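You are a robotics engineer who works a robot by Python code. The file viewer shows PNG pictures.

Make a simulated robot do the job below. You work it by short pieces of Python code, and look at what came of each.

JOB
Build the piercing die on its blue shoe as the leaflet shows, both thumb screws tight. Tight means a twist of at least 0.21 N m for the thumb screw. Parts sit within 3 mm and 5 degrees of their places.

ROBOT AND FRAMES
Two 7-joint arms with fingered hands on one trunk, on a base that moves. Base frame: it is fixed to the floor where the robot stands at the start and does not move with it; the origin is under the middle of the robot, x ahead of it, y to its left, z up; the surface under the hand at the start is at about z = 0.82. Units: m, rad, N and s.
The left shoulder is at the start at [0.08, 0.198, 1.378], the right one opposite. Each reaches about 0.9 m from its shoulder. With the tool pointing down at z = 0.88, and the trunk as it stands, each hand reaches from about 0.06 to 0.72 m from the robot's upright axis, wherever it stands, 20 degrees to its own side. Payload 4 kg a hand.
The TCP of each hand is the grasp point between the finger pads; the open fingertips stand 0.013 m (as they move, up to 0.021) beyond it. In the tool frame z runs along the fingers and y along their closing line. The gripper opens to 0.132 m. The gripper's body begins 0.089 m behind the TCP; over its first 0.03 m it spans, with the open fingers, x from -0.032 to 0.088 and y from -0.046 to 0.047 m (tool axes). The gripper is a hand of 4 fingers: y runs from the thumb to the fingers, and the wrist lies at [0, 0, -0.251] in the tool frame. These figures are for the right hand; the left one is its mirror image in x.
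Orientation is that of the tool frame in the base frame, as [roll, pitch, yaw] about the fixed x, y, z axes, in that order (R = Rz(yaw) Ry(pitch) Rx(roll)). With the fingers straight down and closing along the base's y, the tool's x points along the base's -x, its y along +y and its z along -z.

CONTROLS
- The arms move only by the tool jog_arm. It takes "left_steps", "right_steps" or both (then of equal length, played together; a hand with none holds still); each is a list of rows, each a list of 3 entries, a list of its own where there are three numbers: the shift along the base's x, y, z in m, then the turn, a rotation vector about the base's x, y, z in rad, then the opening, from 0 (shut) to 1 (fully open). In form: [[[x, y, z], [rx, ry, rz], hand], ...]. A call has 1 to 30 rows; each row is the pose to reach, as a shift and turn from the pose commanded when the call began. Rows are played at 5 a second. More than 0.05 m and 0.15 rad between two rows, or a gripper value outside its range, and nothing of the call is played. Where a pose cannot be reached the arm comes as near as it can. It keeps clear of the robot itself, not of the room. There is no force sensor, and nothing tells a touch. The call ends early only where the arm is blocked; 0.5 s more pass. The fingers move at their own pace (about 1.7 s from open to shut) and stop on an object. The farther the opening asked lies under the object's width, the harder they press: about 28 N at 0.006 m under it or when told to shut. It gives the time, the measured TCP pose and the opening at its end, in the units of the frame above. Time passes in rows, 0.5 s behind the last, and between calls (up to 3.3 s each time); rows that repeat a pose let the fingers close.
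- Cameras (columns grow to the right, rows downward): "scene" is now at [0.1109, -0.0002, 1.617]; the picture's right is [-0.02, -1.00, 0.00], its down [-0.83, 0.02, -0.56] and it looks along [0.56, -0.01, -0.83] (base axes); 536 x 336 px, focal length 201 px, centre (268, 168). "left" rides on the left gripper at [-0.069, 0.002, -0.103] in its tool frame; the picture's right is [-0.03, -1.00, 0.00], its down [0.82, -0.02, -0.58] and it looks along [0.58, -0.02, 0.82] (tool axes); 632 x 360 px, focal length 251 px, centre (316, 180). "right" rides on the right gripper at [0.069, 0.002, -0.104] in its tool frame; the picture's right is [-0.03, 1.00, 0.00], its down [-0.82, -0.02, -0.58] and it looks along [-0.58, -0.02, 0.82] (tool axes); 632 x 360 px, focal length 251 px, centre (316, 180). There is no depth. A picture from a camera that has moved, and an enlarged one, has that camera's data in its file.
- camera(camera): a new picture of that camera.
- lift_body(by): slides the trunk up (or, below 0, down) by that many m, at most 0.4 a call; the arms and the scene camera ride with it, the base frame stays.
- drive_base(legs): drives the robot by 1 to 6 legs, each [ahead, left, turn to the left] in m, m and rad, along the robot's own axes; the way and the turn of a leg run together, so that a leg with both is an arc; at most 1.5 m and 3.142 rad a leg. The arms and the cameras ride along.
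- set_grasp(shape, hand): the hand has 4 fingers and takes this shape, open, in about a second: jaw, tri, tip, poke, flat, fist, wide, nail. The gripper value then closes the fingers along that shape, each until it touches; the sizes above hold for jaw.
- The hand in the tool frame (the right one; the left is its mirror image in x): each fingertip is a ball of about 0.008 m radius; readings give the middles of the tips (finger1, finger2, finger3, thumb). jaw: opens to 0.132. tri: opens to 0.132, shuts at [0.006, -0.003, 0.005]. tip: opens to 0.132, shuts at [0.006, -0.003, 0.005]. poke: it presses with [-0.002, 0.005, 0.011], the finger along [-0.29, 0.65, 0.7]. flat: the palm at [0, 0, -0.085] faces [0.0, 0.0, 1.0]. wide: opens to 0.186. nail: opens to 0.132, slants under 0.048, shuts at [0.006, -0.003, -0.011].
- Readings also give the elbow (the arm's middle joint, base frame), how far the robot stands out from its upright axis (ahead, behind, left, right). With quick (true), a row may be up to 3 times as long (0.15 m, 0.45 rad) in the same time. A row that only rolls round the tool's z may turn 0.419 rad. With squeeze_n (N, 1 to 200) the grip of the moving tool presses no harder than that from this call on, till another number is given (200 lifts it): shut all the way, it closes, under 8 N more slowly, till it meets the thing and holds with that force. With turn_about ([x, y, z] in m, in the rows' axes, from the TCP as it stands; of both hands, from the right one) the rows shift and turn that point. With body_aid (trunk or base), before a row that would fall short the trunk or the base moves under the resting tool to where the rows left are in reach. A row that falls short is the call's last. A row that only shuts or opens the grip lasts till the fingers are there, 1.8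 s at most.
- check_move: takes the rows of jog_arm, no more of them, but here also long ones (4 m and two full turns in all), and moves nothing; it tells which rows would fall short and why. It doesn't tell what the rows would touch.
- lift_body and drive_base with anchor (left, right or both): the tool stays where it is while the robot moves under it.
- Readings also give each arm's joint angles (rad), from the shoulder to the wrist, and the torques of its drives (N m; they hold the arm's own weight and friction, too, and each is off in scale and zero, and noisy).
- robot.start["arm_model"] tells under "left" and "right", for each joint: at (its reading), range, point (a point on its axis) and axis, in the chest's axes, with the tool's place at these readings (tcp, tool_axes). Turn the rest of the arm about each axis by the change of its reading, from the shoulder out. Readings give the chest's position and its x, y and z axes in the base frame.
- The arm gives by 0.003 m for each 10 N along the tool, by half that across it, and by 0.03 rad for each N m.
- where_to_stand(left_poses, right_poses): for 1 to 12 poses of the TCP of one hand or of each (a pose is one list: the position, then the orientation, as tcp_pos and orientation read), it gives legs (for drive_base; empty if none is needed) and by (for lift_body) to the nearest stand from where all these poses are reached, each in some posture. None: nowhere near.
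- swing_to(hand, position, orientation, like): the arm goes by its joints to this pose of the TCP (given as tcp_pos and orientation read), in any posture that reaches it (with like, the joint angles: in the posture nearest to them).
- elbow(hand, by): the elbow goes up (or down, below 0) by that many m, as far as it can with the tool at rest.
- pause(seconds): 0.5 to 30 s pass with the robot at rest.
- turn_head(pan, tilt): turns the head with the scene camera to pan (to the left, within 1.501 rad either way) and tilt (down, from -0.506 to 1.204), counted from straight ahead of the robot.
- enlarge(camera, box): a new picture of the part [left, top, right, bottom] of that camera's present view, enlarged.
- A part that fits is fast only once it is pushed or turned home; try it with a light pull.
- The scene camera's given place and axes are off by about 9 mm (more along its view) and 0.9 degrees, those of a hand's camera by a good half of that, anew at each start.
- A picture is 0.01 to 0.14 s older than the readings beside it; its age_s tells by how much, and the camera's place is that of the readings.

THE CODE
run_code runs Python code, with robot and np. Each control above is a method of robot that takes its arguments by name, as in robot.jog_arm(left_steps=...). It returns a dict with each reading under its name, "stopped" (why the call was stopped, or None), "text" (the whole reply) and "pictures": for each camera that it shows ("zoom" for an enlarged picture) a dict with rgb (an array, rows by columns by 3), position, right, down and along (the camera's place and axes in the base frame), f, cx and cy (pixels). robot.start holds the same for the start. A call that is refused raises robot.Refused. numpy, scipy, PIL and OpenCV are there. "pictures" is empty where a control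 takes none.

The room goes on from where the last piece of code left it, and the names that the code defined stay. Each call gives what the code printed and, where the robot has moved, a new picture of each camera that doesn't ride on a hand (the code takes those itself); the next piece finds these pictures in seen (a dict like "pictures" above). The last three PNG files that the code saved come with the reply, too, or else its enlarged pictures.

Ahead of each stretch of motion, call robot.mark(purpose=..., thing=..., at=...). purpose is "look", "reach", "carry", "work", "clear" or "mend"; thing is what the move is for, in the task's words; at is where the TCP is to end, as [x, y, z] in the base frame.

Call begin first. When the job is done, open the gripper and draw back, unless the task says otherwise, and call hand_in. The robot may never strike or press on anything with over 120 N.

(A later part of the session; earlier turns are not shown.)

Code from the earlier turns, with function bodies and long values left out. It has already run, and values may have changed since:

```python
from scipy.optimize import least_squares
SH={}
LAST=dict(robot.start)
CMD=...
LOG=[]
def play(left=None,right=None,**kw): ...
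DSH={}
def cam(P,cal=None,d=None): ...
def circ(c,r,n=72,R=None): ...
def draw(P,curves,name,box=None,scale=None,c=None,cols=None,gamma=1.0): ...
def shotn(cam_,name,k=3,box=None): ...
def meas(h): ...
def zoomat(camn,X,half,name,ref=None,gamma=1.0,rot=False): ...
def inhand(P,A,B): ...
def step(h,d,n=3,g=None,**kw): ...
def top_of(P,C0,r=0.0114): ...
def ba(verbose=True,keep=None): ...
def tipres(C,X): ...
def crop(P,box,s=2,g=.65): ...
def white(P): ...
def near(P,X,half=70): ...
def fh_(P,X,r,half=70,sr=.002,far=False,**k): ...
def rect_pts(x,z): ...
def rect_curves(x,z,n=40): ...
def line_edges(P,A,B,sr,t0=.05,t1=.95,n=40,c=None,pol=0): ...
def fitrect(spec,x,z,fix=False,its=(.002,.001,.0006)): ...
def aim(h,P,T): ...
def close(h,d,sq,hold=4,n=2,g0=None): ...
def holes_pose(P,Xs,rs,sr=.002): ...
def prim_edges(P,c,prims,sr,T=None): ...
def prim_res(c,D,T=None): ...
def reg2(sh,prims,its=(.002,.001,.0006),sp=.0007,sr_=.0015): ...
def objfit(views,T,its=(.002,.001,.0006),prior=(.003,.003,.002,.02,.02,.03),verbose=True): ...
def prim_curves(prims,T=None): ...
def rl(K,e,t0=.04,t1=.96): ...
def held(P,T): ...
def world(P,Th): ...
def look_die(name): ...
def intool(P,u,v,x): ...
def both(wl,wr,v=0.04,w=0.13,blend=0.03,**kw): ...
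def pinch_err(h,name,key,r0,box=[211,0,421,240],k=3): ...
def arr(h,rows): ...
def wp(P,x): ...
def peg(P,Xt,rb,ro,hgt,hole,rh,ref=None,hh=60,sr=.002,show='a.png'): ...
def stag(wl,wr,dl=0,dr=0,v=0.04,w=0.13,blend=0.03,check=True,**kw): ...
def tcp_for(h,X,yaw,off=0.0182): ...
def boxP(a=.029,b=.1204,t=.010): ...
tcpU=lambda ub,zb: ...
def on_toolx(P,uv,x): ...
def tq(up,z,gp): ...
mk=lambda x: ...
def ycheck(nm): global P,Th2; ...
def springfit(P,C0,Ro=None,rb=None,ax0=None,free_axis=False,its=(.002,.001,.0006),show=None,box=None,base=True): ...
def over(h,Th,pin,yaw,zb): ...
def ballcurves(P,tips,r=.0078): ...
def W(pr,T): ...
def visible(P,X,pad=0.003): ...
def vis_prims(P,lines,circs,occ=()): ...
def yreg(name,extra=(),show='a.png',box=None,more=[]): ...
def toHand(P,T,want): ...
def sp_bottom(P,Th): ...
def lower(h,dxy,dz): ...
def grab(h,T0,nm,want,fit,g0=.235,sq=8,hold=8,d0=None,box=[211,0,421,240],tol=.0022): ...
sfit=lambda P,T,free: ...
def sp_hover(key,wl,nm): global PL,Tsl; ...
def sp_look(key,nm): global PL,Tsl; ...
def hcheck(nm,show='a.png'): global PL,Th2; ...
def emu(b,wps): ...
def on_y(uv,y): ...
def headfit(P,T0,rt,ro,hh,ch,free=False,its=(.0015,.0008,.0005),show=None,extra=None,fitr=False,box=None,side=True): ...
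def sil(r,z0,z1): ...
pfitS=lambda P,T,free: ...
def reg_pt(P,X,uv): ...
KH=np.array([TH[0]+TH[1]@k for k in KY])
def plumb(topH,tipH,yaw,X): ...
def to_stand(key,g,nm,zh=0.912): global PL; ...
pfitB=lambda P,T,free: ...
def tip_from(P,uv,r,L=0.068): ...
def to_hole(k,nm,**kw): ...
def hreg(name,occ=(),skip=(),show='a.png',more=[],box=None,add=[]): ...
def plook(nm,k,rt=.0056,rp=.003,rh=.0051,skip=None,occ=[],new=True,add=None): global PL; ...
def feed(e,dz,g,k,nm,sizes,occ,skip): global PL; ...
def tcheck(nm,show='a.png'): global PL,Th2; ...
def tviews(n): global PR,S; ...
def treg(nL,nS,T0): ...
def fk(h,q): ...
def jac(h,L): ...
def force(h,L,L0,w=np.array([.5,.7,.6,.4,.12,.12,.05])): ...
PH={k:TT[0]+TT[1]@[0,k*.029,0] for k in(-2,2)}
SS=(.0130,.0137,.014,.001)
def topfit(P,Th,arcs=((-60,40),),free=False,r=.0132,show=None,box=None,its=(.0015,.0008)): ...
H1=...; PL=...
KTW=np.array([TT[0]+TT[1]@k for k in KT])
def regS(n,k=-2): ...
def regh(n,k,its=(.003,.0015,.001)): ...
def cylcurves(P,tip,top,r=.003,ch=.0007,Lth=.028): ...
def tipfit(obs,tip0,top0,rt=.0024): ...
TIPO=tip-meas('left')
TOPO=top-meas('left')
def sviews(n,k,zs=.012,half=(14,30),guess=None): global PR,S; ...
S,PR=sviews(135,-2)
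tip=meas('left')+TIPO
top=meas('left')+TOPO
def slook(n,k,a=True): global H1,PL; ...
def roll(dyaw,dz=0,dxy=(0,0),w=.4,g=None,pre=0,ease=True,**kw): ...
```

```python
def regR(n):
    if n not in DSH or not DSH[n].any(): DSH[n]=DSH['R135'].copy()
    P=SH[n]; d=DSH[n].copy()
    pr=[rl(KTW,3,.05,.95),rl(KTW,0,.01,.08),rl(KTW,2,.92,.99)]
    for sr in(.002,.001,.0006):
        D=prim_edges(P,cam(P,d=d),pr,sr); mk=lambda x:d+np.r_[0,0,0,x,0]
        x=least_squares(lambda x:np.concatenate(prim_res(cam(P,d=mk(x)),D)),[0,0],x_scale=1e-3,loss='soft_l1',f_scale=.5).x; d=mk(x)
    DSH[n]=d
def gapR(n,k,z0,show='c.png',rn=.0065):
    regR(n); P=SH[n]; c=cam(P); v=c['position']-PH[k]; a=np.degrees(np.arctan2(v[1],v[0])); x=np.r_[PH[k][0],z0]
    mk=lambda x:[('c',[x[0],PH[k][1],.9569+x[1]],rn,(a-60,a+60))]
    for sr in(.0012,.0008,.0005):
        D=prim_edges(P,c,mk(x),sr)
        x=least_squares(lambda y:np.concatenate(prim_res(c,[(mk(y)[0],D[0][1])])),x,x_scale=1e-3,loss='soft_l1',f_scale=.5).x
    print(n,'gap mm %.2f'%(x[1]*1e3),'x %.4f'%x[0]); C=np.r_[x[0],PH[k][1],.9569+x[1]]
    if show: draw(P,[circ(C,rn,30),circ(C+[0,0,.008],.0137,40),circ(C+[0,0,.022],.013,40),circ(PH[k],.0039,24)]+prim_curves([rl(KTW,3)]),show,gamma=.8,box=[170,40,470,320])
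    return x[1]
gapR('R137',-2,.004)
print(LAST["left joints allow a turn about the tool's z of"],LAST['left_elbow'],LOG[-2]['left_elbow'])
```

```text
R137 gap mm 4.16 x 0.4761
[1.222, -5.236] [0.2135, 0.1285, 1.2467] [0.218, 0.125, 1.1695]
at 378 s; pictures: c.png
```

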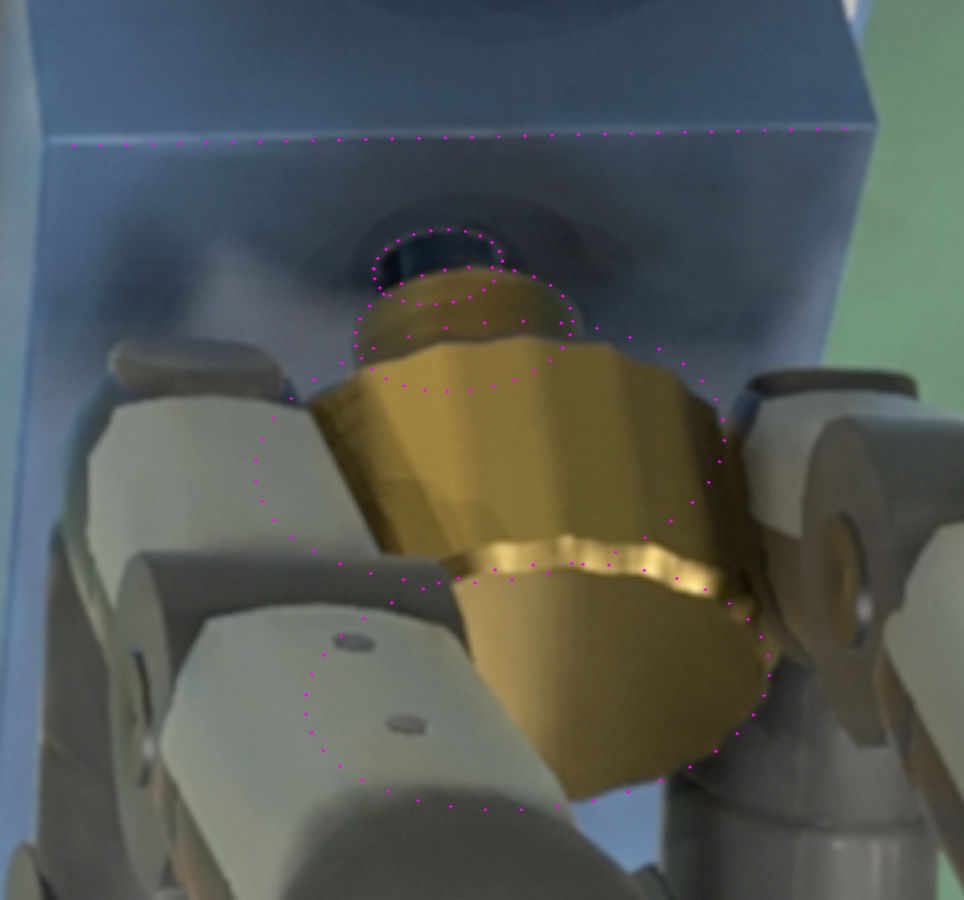

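```python
def backswing(dyaw,zup,zg,xy=None,g=.13,w=.41):
    c=CMD['left']; N=int(np.ceil((dyaw-.1-.2)/w)); ys=np.r_[.1,.1+(dyaw-.3)*np.arange(1,N+1)/N,dyaw]
    xy=c['p'][:2] if xy is None else np.array(xy); A=[np.r_[c['p'],c['yaw'],g]]
    for i,y in enumerate(ys):
        z=zup if i<len(ys)-2 else (zup+zg)/2 if i==len(ys)-2 else zg; u=(i+1)/len(ys)
        A.append(np.r_[c['p'][:2]*(1-u)+xy*u,z,c['yaw']+y,g])
    return np.array(A)
play(left=roll(-.88,dz=-.0002,w=.3,ease=False))
play(left=backswing(5.45,.9865,.9825,xy=(0.4768,-0.032)))
PL=shotn('left','L138',3,[211,0,421,240]); S,PR=sviews(138,-2); g138=gapR('R138',-2,.004)
T=headfit(PL,(np.array([.476,-.032,.983]),np.eye(3)),*SS,show='a.png',its=(.002,.001,.0008)); print(LAST['left_fingertips'],LAST["left joints allow a turn about the tool's z of"]); draw(S,[],'b.png')
```

```text
left t 379.3 tcp [ 0.4761 -0.0313  0.9788] meas-cmd mm [-0.9  0.6  0. ] rot mrad [ 1. -4.  3.] open 0.0004 stop None
   q [-0.555, -0.269, 1.51, 0.4, 2.471, 2.009, -2.662] tau [-0.74, 11.76, 12.99, 6.41, 0.73, 0.01, -0.01] chest [0.0289, -0.0016, 1.4274]
Traceback (most recent call last):
  File "code226", line 9, in <module>
    play(left=backswing(5.45,.9865,.9825,xy=(0.4768,-0.032)))
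    ~~~~^^^^^^^^^^^^^^^^^^^^^^^^^^^^^^^^^^^^^^^^^^^^^^^^^^^^^
  File "code12", line 44, in play
    r=robot.jog_arm(**{h+'_steps':rows_of(h,A[h][i:i+30]) for h in A},**kw); upd(r)
Refused: row 15 steps farther than a row can; nothing moved
at 379 s; pictures: scene
```

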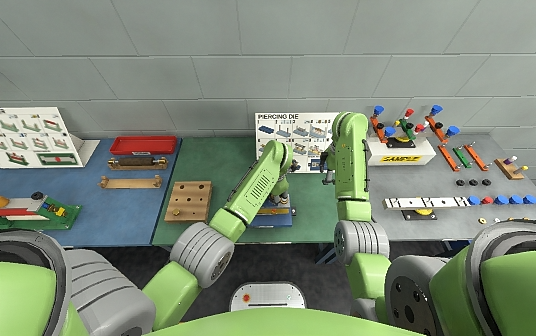

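```python
def backswing(dyaw,zup,zg,xy=None,g=.13,w=.415):
    c=CMD['left']; N=int(np.ceil((dyaw-.26)/w)); ys=np.r_[.12,.12+(dyaw-.26)*np.arange(1,N+1)/N,dyaw]
    xy=c['p'][:2] if xy is None else np.array(xy); A=[np.r_[c['p'],c['yaw'],g]]
    for i,y in enumerate(ys):
        z=zup if i<len(ys)-3 else zup-.0007 if i==len(ys)-3 else zup-.0014 if i==len(ys)-2 else zg; u=(i+1)/len(ys)
        A.append(np.r_[c['p'][:2]*(1-u)+xy*u,z,c['yaw']+y,g])
    return np.array(A)
play(left=backswing(5.45,.9865,.9825,xy=(0.4768,-0.032)))
PL=shotn('left','L138',3,[211,0,421,240]); S,PR=sviews(138,-2); g138=gapR('R138',-2,.004)
T=headfit(PL,(np.array([.476,-.032,.983]),np.eye(3)),*SS,show='a.png',its=(.002,.001,.0008)); print(LAST['left_fingertips'],LAST["left joints allow a turn about the tool's z of"]); draw(S,[],'b.png')
```

```text
left t 383.6 tcp [ 0.4761 -0.0333  0.9833] meas-cmd mm [-0.7 -1.3  0.8] rot mrad [ 3.  1. 10.] open 0.0168 stop None
   q [-0.555, 0.012, 0.681, 1.264, 2.108, 2.555, 2.435] tau [0.38, 11.2, 10.7, 5.67, 0.07, -0.02, 0.0] chest [0.0293, -0.0025, 1.4291]
R138 gap mm 4.61 x 0.4763
L138 top [ 0.4768 -0.0303  0.9815] rt 13.00 ro 13.70 axis [-0. -0.  1.] in hand [ 1.2 -0.9  2.3] [(37, -0.0, 0.8), (29, -0.9, 1.4), (39, -0.1, 0.9), (38, 0.3, 1.0)]
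[[-0.018, 0.0172, 0.0061], [0.0177, 0.0169, 0.0046], [0.0176, -0.0158, 0.0051], [-0.0179, -0.016, 0.0055]] [5.76, -0.698]
at 384 s; pictures: scene, c.png, a.png, b.png
```

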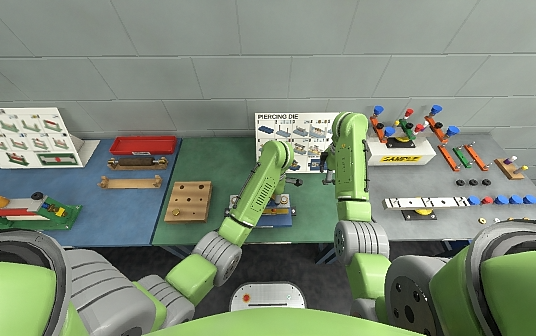

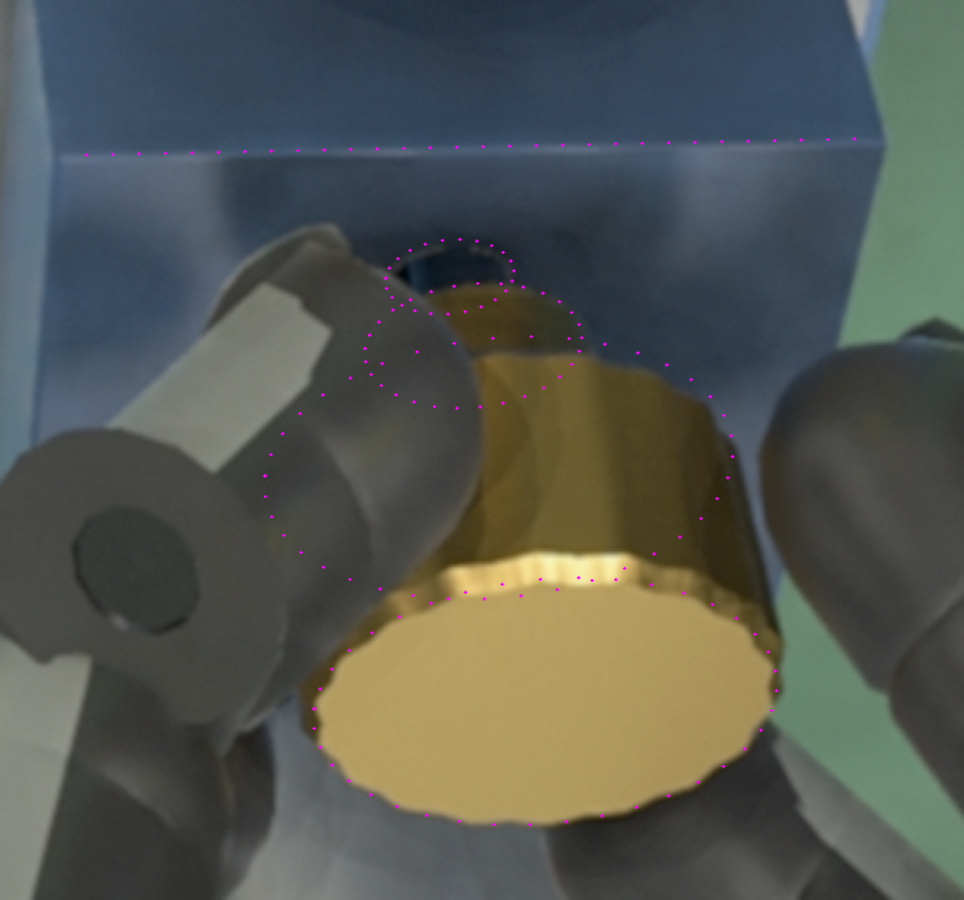

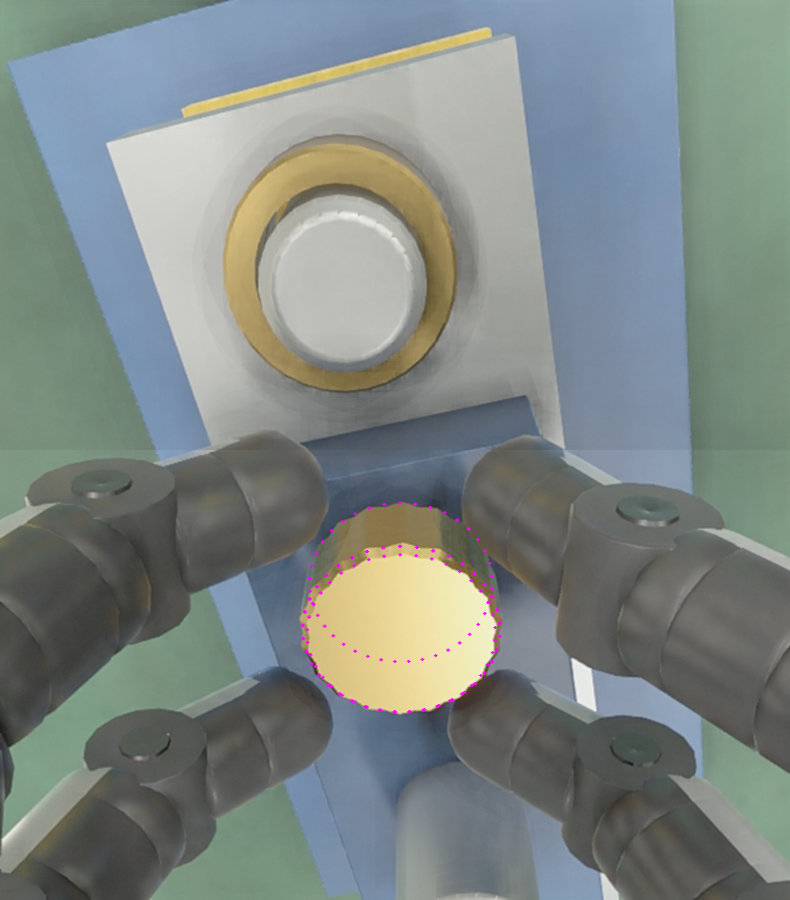

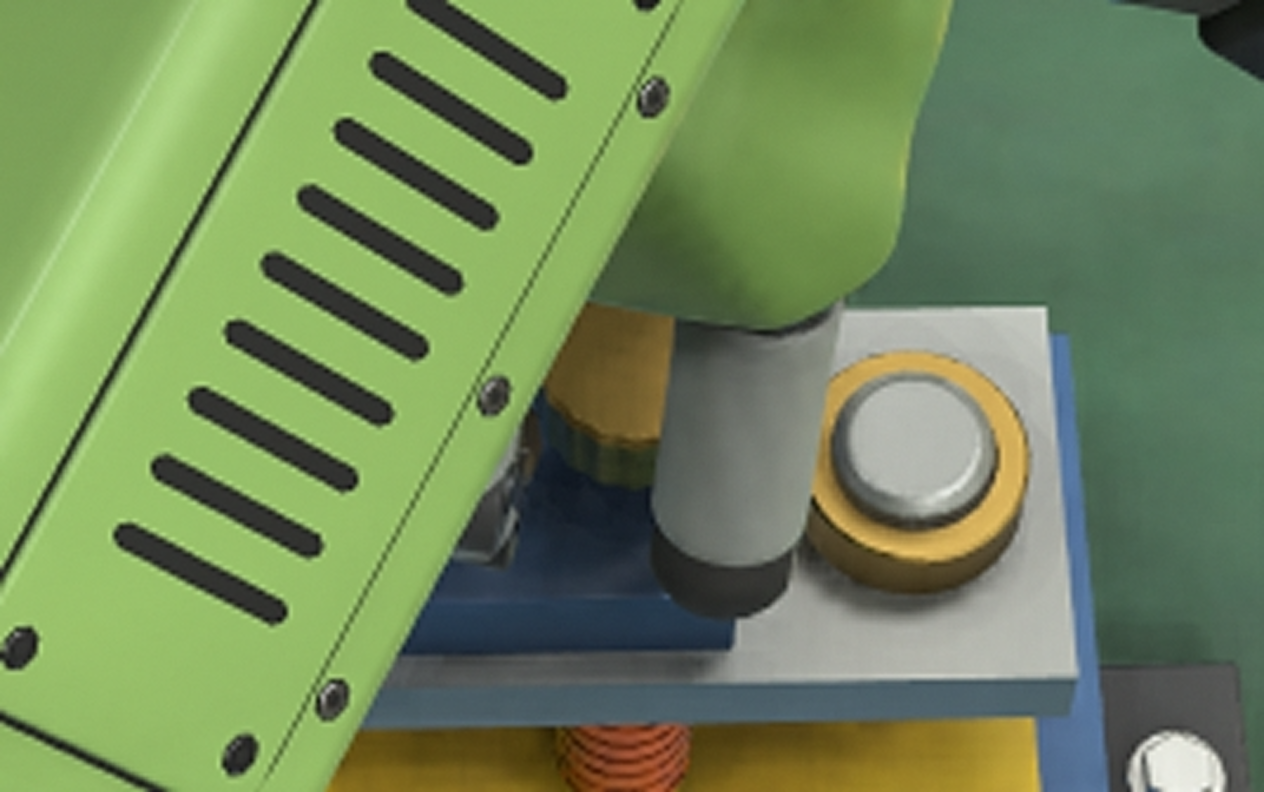

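```python
def gapR(n,k,z0,show='c.png',rn=.0065,ro=None):
    regR(n); P=SH[n]; c=cam(P); v=c['position']-PH[k]; a=np.degrees(np.arctan2(v[1],v[0])); x=np.r_[PH[k][0]-.0006,z0]
    mk=lambda x:[('c',[x[0],PH[k][1],.9569+x[1]],rn,(a-55,a+55))]
    for sr in(.0012,.0008,.0005):
        D=prim_edges(P,c,mk(x),sr)
        if not D: break
        x=least_squares(lambda y:np.concatenate(prim_res(c,[(mk(y)[0],D[0][1])])+[(y[:1]-PH[k][0]+.0006)/.0005]),x,x_scale=1e-3,loss='soft_l1',f_scale=.5).x
    y=np.r_[PH[k][0]-.0006,.9569+x[1]+.022]; mk2=lambda y:[('c',[y[0],PH[k][1],y[1]],.0134,(a+120,a+240))]
    for sr in(.0012,.0008):
        D=prim_edges(P,c,mk2(y),sr)
        if not D: break
        y=least_squares(lambda u:np.concatenate(prim_res(c,[(mk2(u)[0],D[0][1])])),y,x_scale=1e-3,loss='soft_l1',f_scale=.5).x
    print(n,'gap mm %.2f'%(x[1]*1e3),'x %.4f'%x[0],'far top edge',np.round(y,4),'reg',np.round(DSH[n][3:5]*1e3,1)); C=np.r_[x[0],PH[k][1],.9569+x[1]]
    if show: draw(P,[circ(C,rn,30),circ([y[0],PH[k][1],y[1]],.0134,40),circ(PH[k],.0039,24)]+prim_curves([rl(KTW,3)]),show,gamma=.8,box=[170,40,470,320])
    return x[1]
gapR('R137',-2,.004,None);gapR('R138',-2,.004,None)
def grip(dz=0,dxy=(0,0),hold=3):
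    c=CMD['left']; return np.array([np.r_[c['p']+[dxy[0],dxy[1],dz],c['yaw'],0.0]]*hold)
def stroke(dyaw,dzg=0,dxy=(0,0),dz=-.001,pre=-.0012,hold=3,w=.4,sq=12):
    c=CMD['left']; G=grip(dzg,dxy,hold); sv=(c['p'].copy(),c['g']); c['p']=G[-1][:3].copy(); c['g']=0.0
    A=roll(dyaw,dz=dz,pre=pre,w=w); c['p'],c['g']=sv
    return play(left=np.vstack([G,A]),squeeze_n=sq)
stroke(-5.5,dzg=-.0012,dxy=(0,.0003))
PL=shotn('left','L139',3,[211,0,421,240]); S,PR=sviews(139,-2); gapR('R139',-2,.0035); draw(PL,[],'a.png',box=[100,250,560,680]);  print(LAST['left_fingertips'],LAST["left joints allow a turn about the tool's z of"])
```

```text
R137 gap mm 4.16 x 0.4762 far top edge [0.4765 0.9828] reg [1.8 1.8]
R138 gap mm 4.61 x 0.4763 far top edge [0.4762 0.9832] reg [2.8 0.2]
left t 387.9 tcp [ 0.4757 -0.0321  0.9791] meas-cmd mm [-1.1 -0.4 -0. ] rot mrad [ 3.  4. -4.] open 0.0001 stop None
   q [-0.555, -0.258, 1.435, 0.489, 2.452, 2.049, -2.737] tau [-0.11, 10.84, 12.61, 6.25, 0.32, 0.04, 0.03] chest [0.0288, -0.0013, 1.4326]
R139 gap mm 1.99 x 0.4766 far top edge [0.4758 0.9819] reg [3.9 1. ]
[[-0.0177, 0.0061, 0.0044], [0.0177, 0.005, 0.0034], [0.0175, -0.0063, 0.005], [-0.0192, -0.0064, 0.0032]] [0.349, -6.109]
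at 388 s; pictures: scene, c.png, a.png
```

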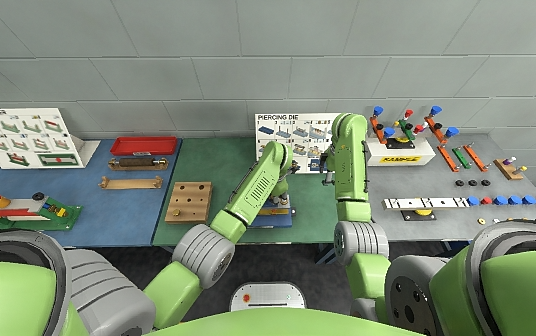

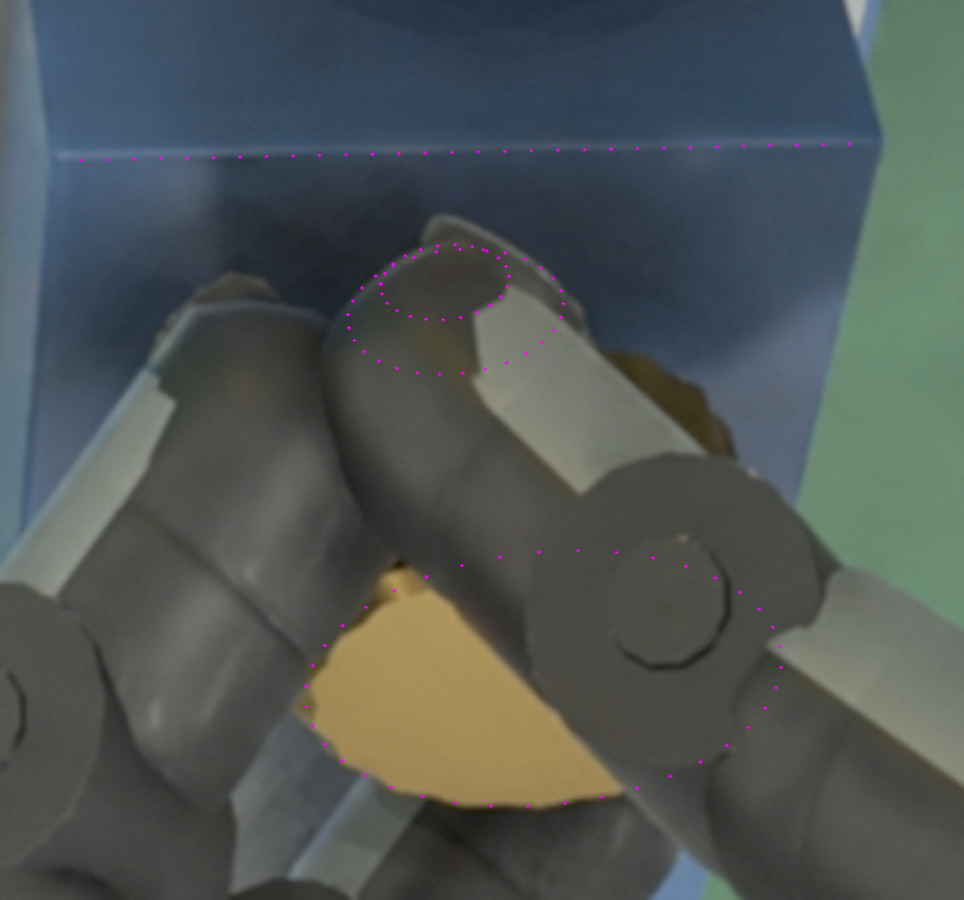

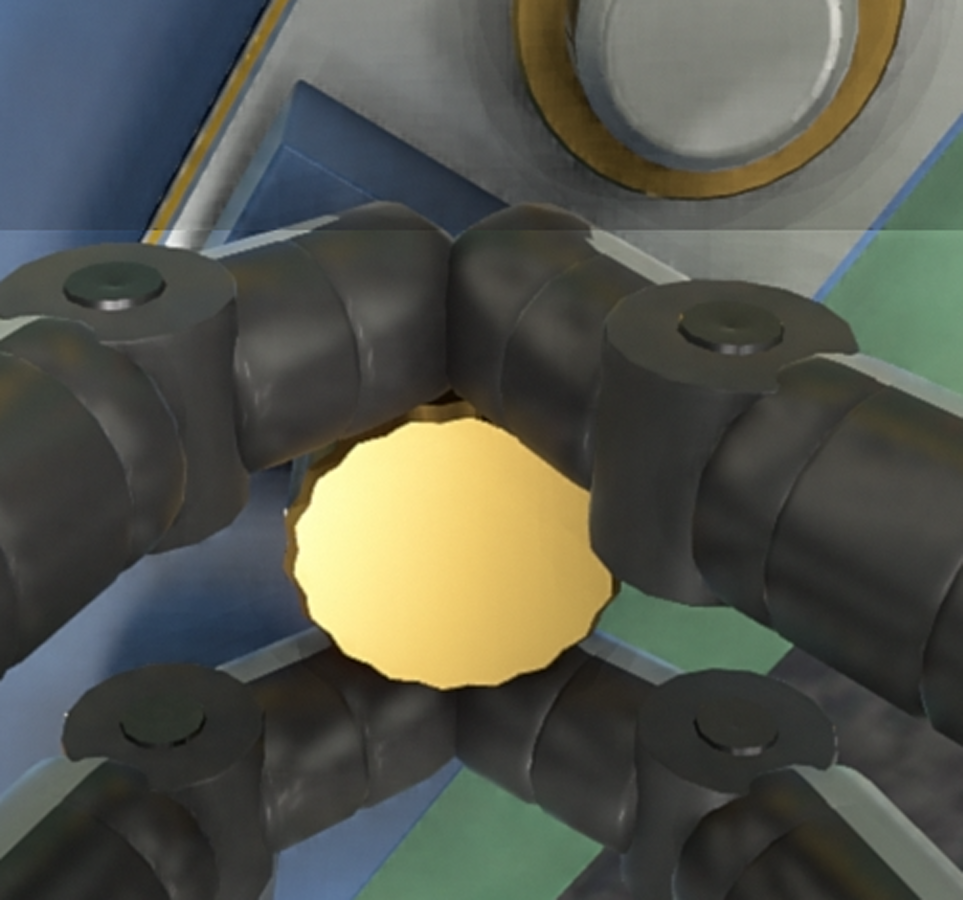

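```python
play(left=backswing(5.75,.9865,.9805,xy=(0.4768,-0.0318)))
PL=shotn('left','L140',3,[211,0,421,240]); S,PR=sviews(140,-2); gapR('R140',-2,.0033)
T=headfit(PL,(np.array([.476,-.032,.982]),np.eye(3)),*SS,show='a.png',its=(.002,.001,.0008)); print(LAST['left_fingertips'],LAST["left joints allow a turn about the tool's z of"],CMD['left']['yaw'])
```

```text
left t 392.3 tcp [ 0.4769 -0.0308  0.981 ] meas-cmd mm [0.1 1.  0.5] rot mrad [2. 7. 4.] open 0.0173 stop None
   q [-0.55, 0.079, 0.532, 1.358, 2.082, 2.594, 2.642] tau [0.61, 11.69, 10.17, 5.96, 0.17, -0.09, 0.01] chest [0.029, -0.0023, 1.4331]
R140 gap mm 3.67 x 0.4762 far top edge [0.4761 0.9823] reg [2.8 0.7]
L140 top [ 0.4758 -0.0313  0.9791] rt 13.00 ro 13.70 axis [-0. -0.  1.] in hand [ 0.4 -1.2  0.6] [(38, -0.0, 0.9), (23, -1.1, 1.9), (37, -0.1, 0.8), (38, 0.6, 0.9)]
[[-0.019, 0.0174, 0.0047], [0.0176, 0.0173, 0.0048], [0.0176, -0.0167, 0.0047], [-0.0187, -0.016, 0.0052]] [6.109, -0.349] 1.5784073464102075
at 392 s; pictures: scene, c.png, a.png
```

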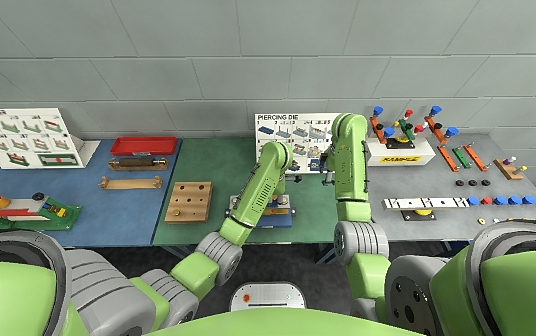

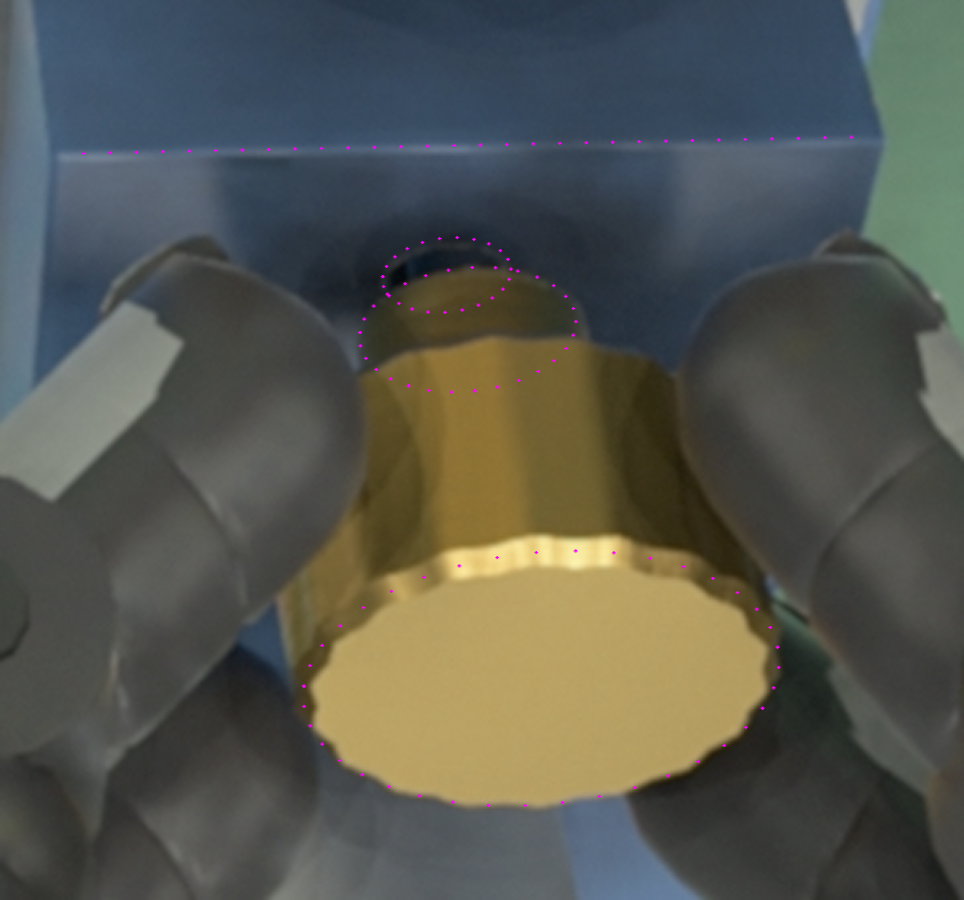

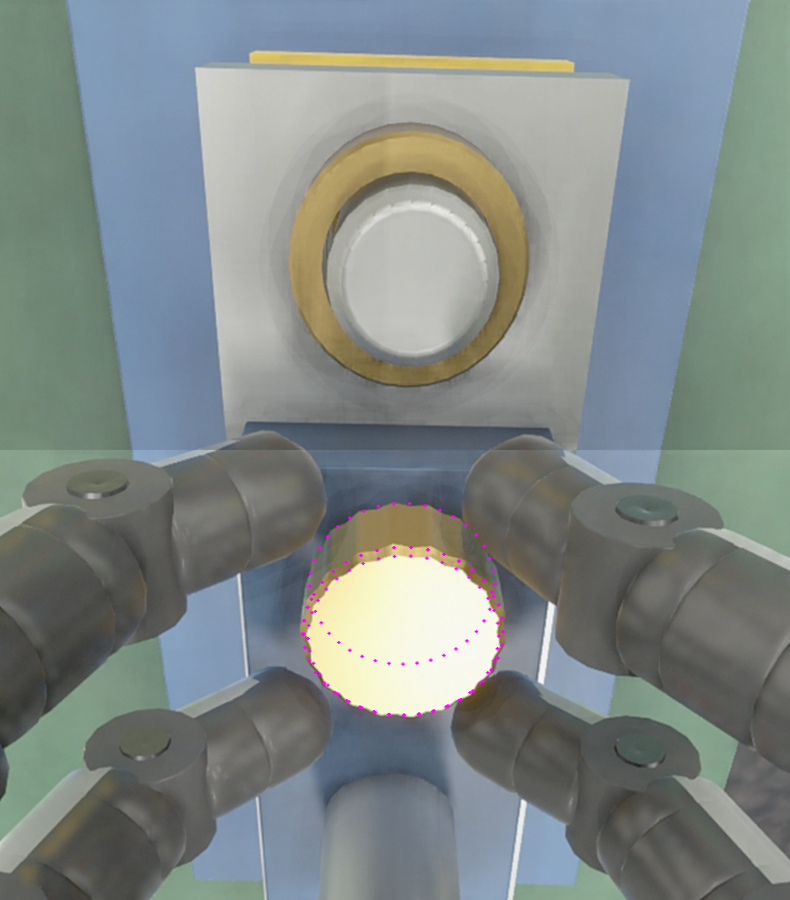

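```python
XY={-2:(0.4768,-0.0319)}
def cycle(k,ztop,n=5.75):
    r=stroke(-n,dz=-.0009,pre=-.0004,w=.415)
    if r['stopped']: return False
    r=play(left=backswing(n,.9865,ztop-.0009-.0015,xy=XY[k])); return not r['stopped']
ok=cycle(-2,.9820) and cycle(-2,.9811)
PL=shotn('left','L141',3,[211,0,421,240]); S,PR=sviews(141,-2); gapR('R141',-2,.0018)
T=headfit(PL,(np.array([.476,-.032,.980]),np.eye(3)),*SS,show=None,its=(.002,.001,.0008))
```

```text
left t 397.1 tcp [ 0.4778 -0.0312  0.9805] meas-cmd mm [1.  0.6 1.3] rot mrad [ 1.  0. -1.] open 0.0019 stop None
   q [-0.555, -0.255, 1.405, 0.529, 2.44, 2.07, -2.747] tau [-2.09, 10.78, 12.95, 6.3, 0.94, 0.19, 0.01] chest [0.0298, -0.0011, 1.4326]
left t 401.6 tcp [ 0.4755 -0.0307  0.9801] meas-cmd mm [-1.3  1.2  0.5] rot mrad [4. 1. 9.] open 0.0178 stop None
   q [-0.555, 0.066, 0.538, 1.365, 2.084, 2.587, 2.658] tau [-0.13, 11.03, 10.07, 5.81, 0.16, -0.1, 0.05] chest [0.0298, -0.004, 1.4327]
left t 406.0 tcp [ 0.4755 -0.0313  0.979 ] meas-cmd mm [-1.3  0.6  0.7] rot mrad [-2.  2. -2.] open 0.0 stop None
   q [-0.553, -0.246, 1.379, 0.553, 2.438, 2.08, -2.756] tau [-0.25, 11.61, 12.13, 6.45, 0.09, -0.7, 0.02] chest [0.0268, -0.0022, 1.4328]
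left t 410.5 tcp [ 0.4775 -0.0331  0.9782] meas-cmd mm [ 0.7 -1.2 -0.5] rot mrad [4. 5. 3.] open 0.0177 stop None
   q [-0.555, 0.108, 0.463, 1.403, 2.068, 2.609, 2.634] tau [-0.11, 11.18, 10.29, 5.93, -0.01, 0.09, 0.01] chest [0.0287, -0.0021, 1.4326]
R141 gap mm 1.76 x 0.4761 far top edge [0.4761 0.9803] reg [3.  0.6]
L141 top [ 0.4752 -0.0309  0.978 ] rt 13.00 ro 13.70 axis [ 0. -0.  1.] in hand [ 1.2 -0.5 -0.3] [(35, 0.1, 0.7), (23, -1.0, 1.5), (38, -0.1, 0.7), (37, 0.5, 0.8)]
at 411 s; pictures: scene, c.png
```

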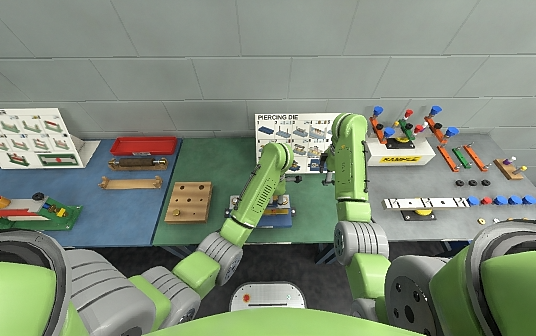

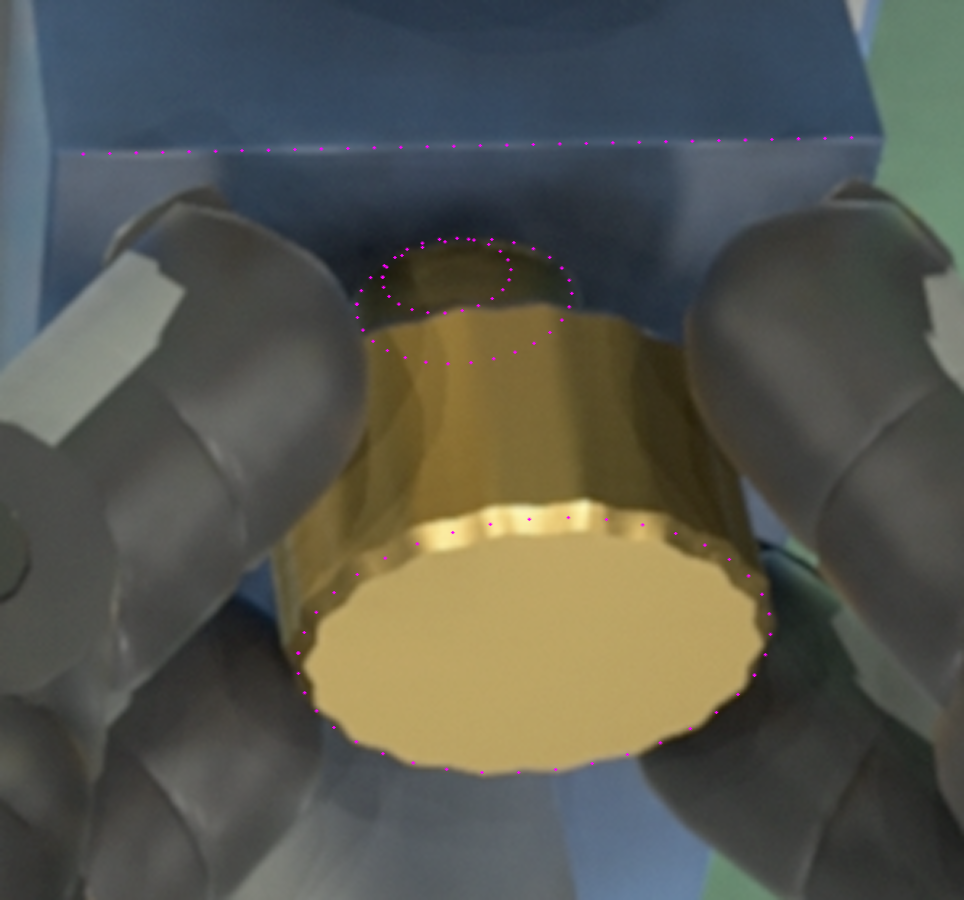

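```python
ok=cycle(-2,.9802)
PL=shotn('left','L142',3,[211,0,421,240]); S,PR=sviews(142,-2); gapR('R142',-2,.0008)
T=headfit(PL,(np.array([.476,-.032,.979]),np.eye(3)),*SS,show='a.png',its=(.002,.001,.0008))
print([ (L['time'],L['left_joint torques'][6]) for L in LOG[-16:]])
```

```text
left t 414.9 tcp [ 0.4766 -0.0317  0.9753] meas-cmd mm [-0.2  0.2 -2.1] rot mrad [ 5.  2. -4.] open 0.0 stop None
   q [-0.553, -0.234, 1.328, 0.607, 2.419, 2.107, -2.772] tau [-0.25, 12.01, 13.23, 7.13, 0.07, -0.84, 0.01] chest [0.0267, -0.002, 1.4338]
left t 419.4 tcp [ 0.475  -0.0329  0.9781] meas-cmd mm [-1.8 -1.   0.3] rot mrad [3. 8. 6.] open 0.0162 stop None
   q [-0.555, 0.141, 0.393, 1.45, 2.047, 2.637, 2.613] tau [-0.06, 11.1, 10.1, 5.89, 0.04, 0.05, -0.01] chest [0.0293, -0.003, 1.4334]
R142 gap mm 0.91 x 0.4764 far top edge [0.476  0.9791] reg [3.7 1.2]
L142 top [ 0.4754 -0.0311  0.9775] rt 13.00 ro 13.70 axis [-0. -0.  1.] in hand [ 1.8 -0.4  0.5] [(37, 0.0, 0.7), (23, -1.1, 1.0), (35, -0.1, 0.7), (34, 0.6, 0.7)]
[(367.2, 0.04), (368.3, 0.04), (372.0, 0.05), (373.1, 0.06), (374.9, 0.07), (378.4, -0.01), (379.3, -0.01), (383.6, 0.0), (387.9, 0.03), (392.3, 0.01), (397.1, 0.01), (401.6, 0.05), (406.0, 0.02), (410.5, 0.01), (414.9, 0.01), (419.4, -0.01)]
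at 419 s; pictures: scene, c.png, a.png
```

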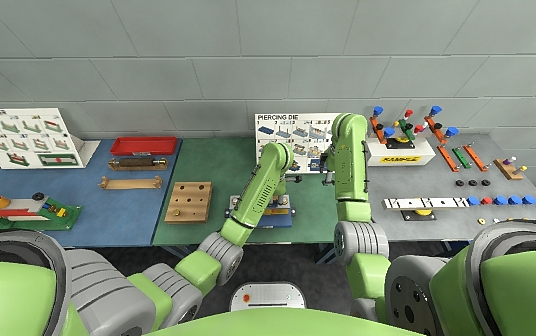

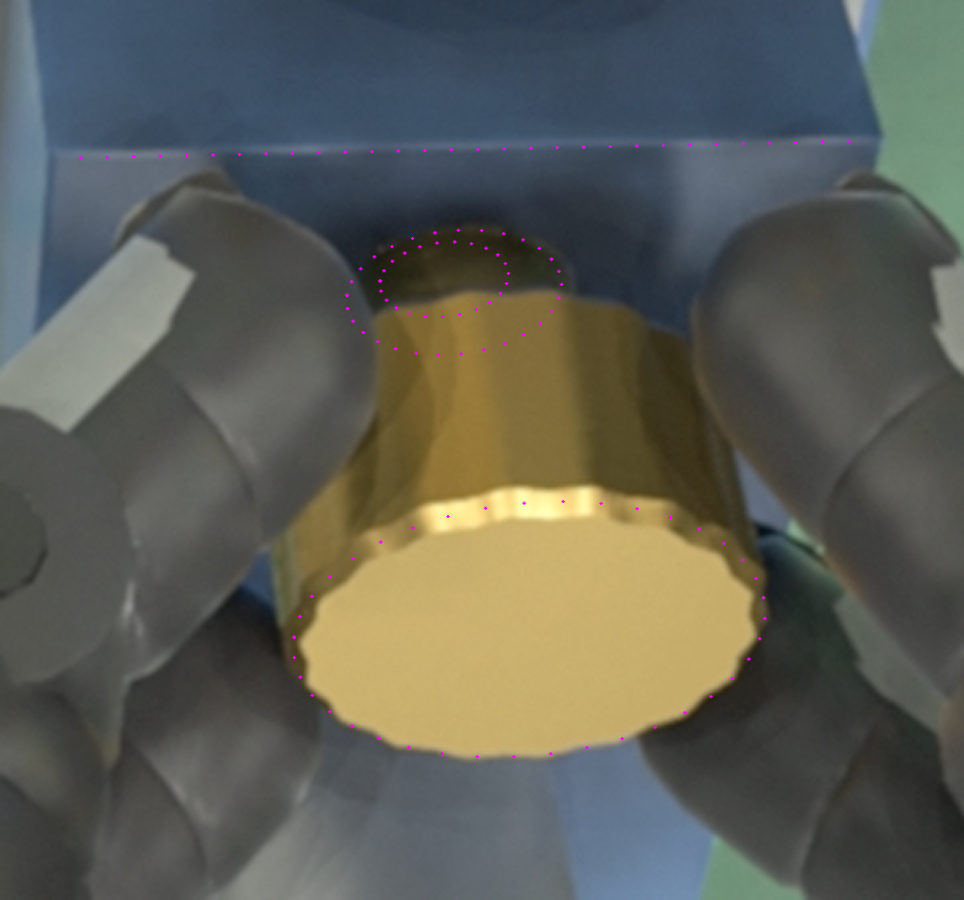

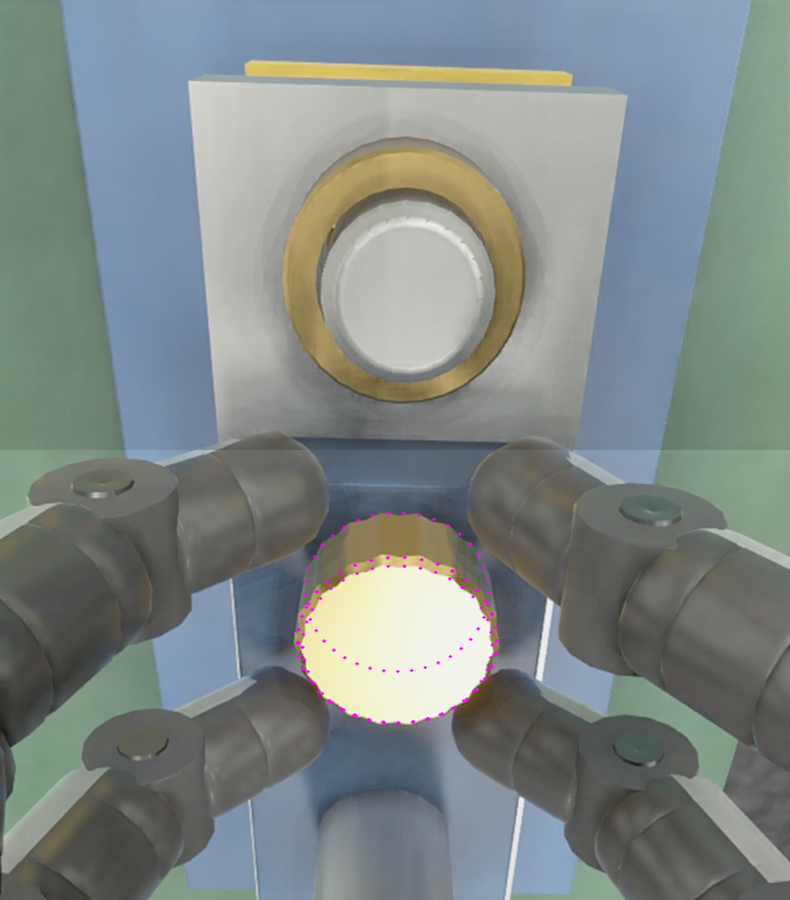

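```python
PL=shotn('left','L142f'); draw(PL,prim_curves([rl(KTW,i) for i in range(4)]+[rl(KH,i) for i in range(4)]+[('c',PH[2],.0039)]),'a.png',box=[600,100,1300,1000],gamma=.8)
PR=zoomat('right',PH[2],24,'c.png',gamma=.8)
S=zoomat('scene',np.array([0.4756,0.026,0.95]),24,'b.png')
```

```text
at 419 s; pictures: a.png, c.png, b.png
```

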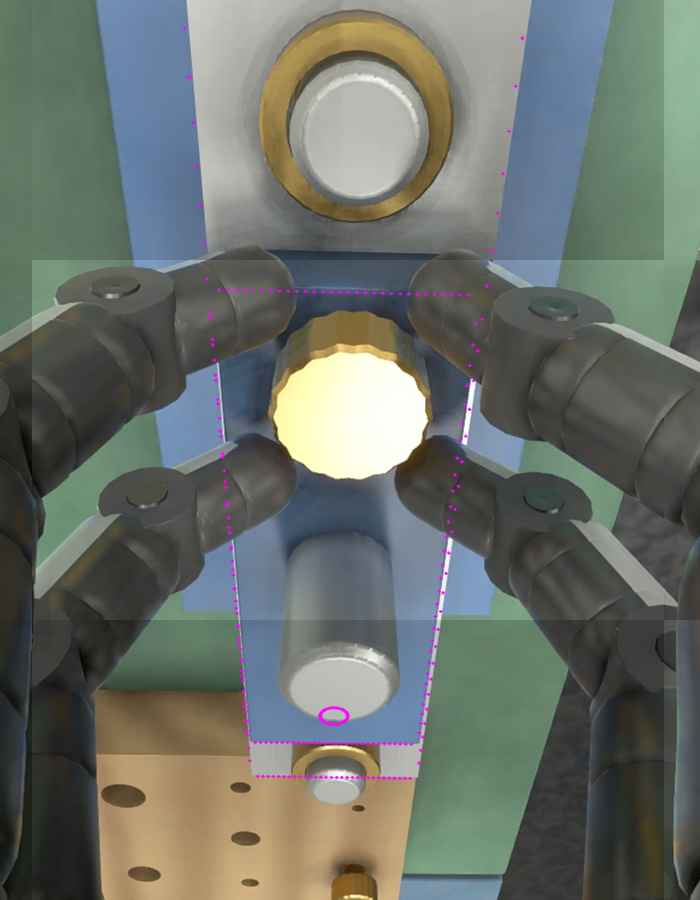

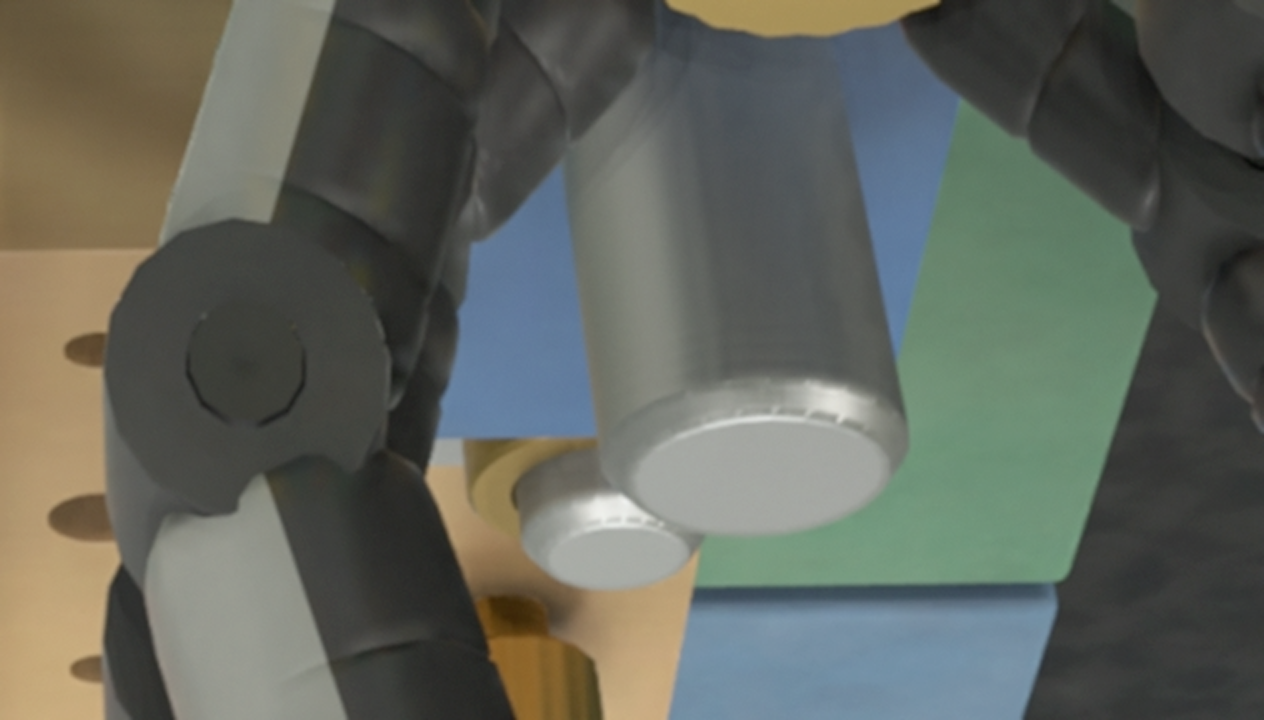

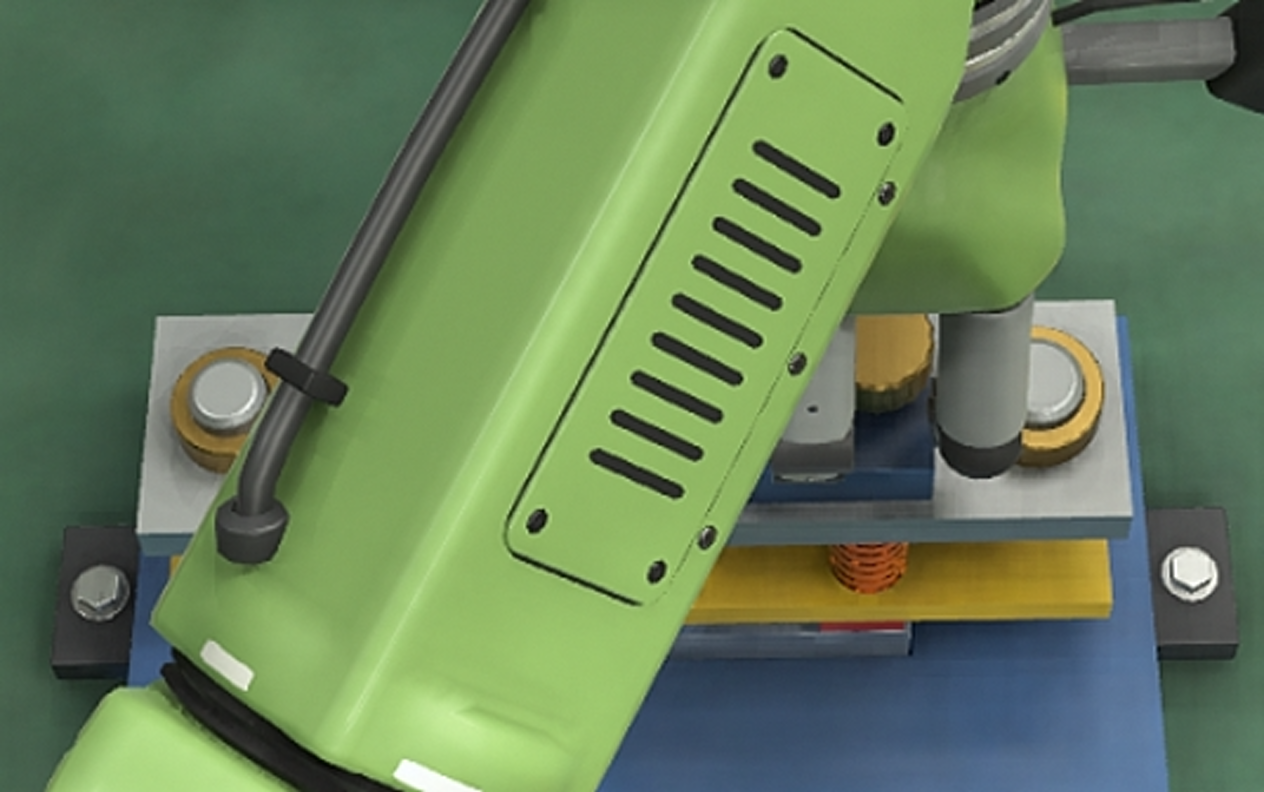

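```python
stroke(-3.15,dzg=-.0003,dxy=(.0003,.0003),dz=-.0004,pre=0,w=.4,sq=200)
def tlook(n,k,z0=.0003):
    global PL
    PL=shotn('left','L%d'%n,3,[211,0,421,240]); sviews(n,k); draw(PL,[],'a.png',box=[100,250,560,680])
    if k<0: gapR('R%d'%n,k,z0)
    print(LAST['left_fingertips'],'j7 tau',LAST['left_joint torques'][6],'yaw',round(CMD['left']['yaw'],3))
tlook(143,-2)
```

```text
left t 422.7 tcp [ 0.4753 -0.033   0.9759] meas-cmd mm [-1.8 -1.4 -1.2] rot mrad [ 3. -1.  1.] open 0.0001 stop None
   q [-0.557, -0.103, 0.918, 1.042, 2.26, 2.36, -0.326] tau [0.2, 13.09, 12.29, 6.89, -0.14, -0.8, 0.01] chest [0.0288, -0.0025, 1.433]
R143 gap mm -0.67 x 0.4762 far top edge [0.4758 0.9785] reg [3.7 2.2]
[[-0.018, 0.0058, 0.0055], [0.0182, 0.0041, 0.0026], [0.0179, -0.0057, 0.005], [-0.0195, -0.0032, 0.0042]] j7 tau 0.01 yaw -1.572
at 423 s; pictures: scene, a.png, c.png
```

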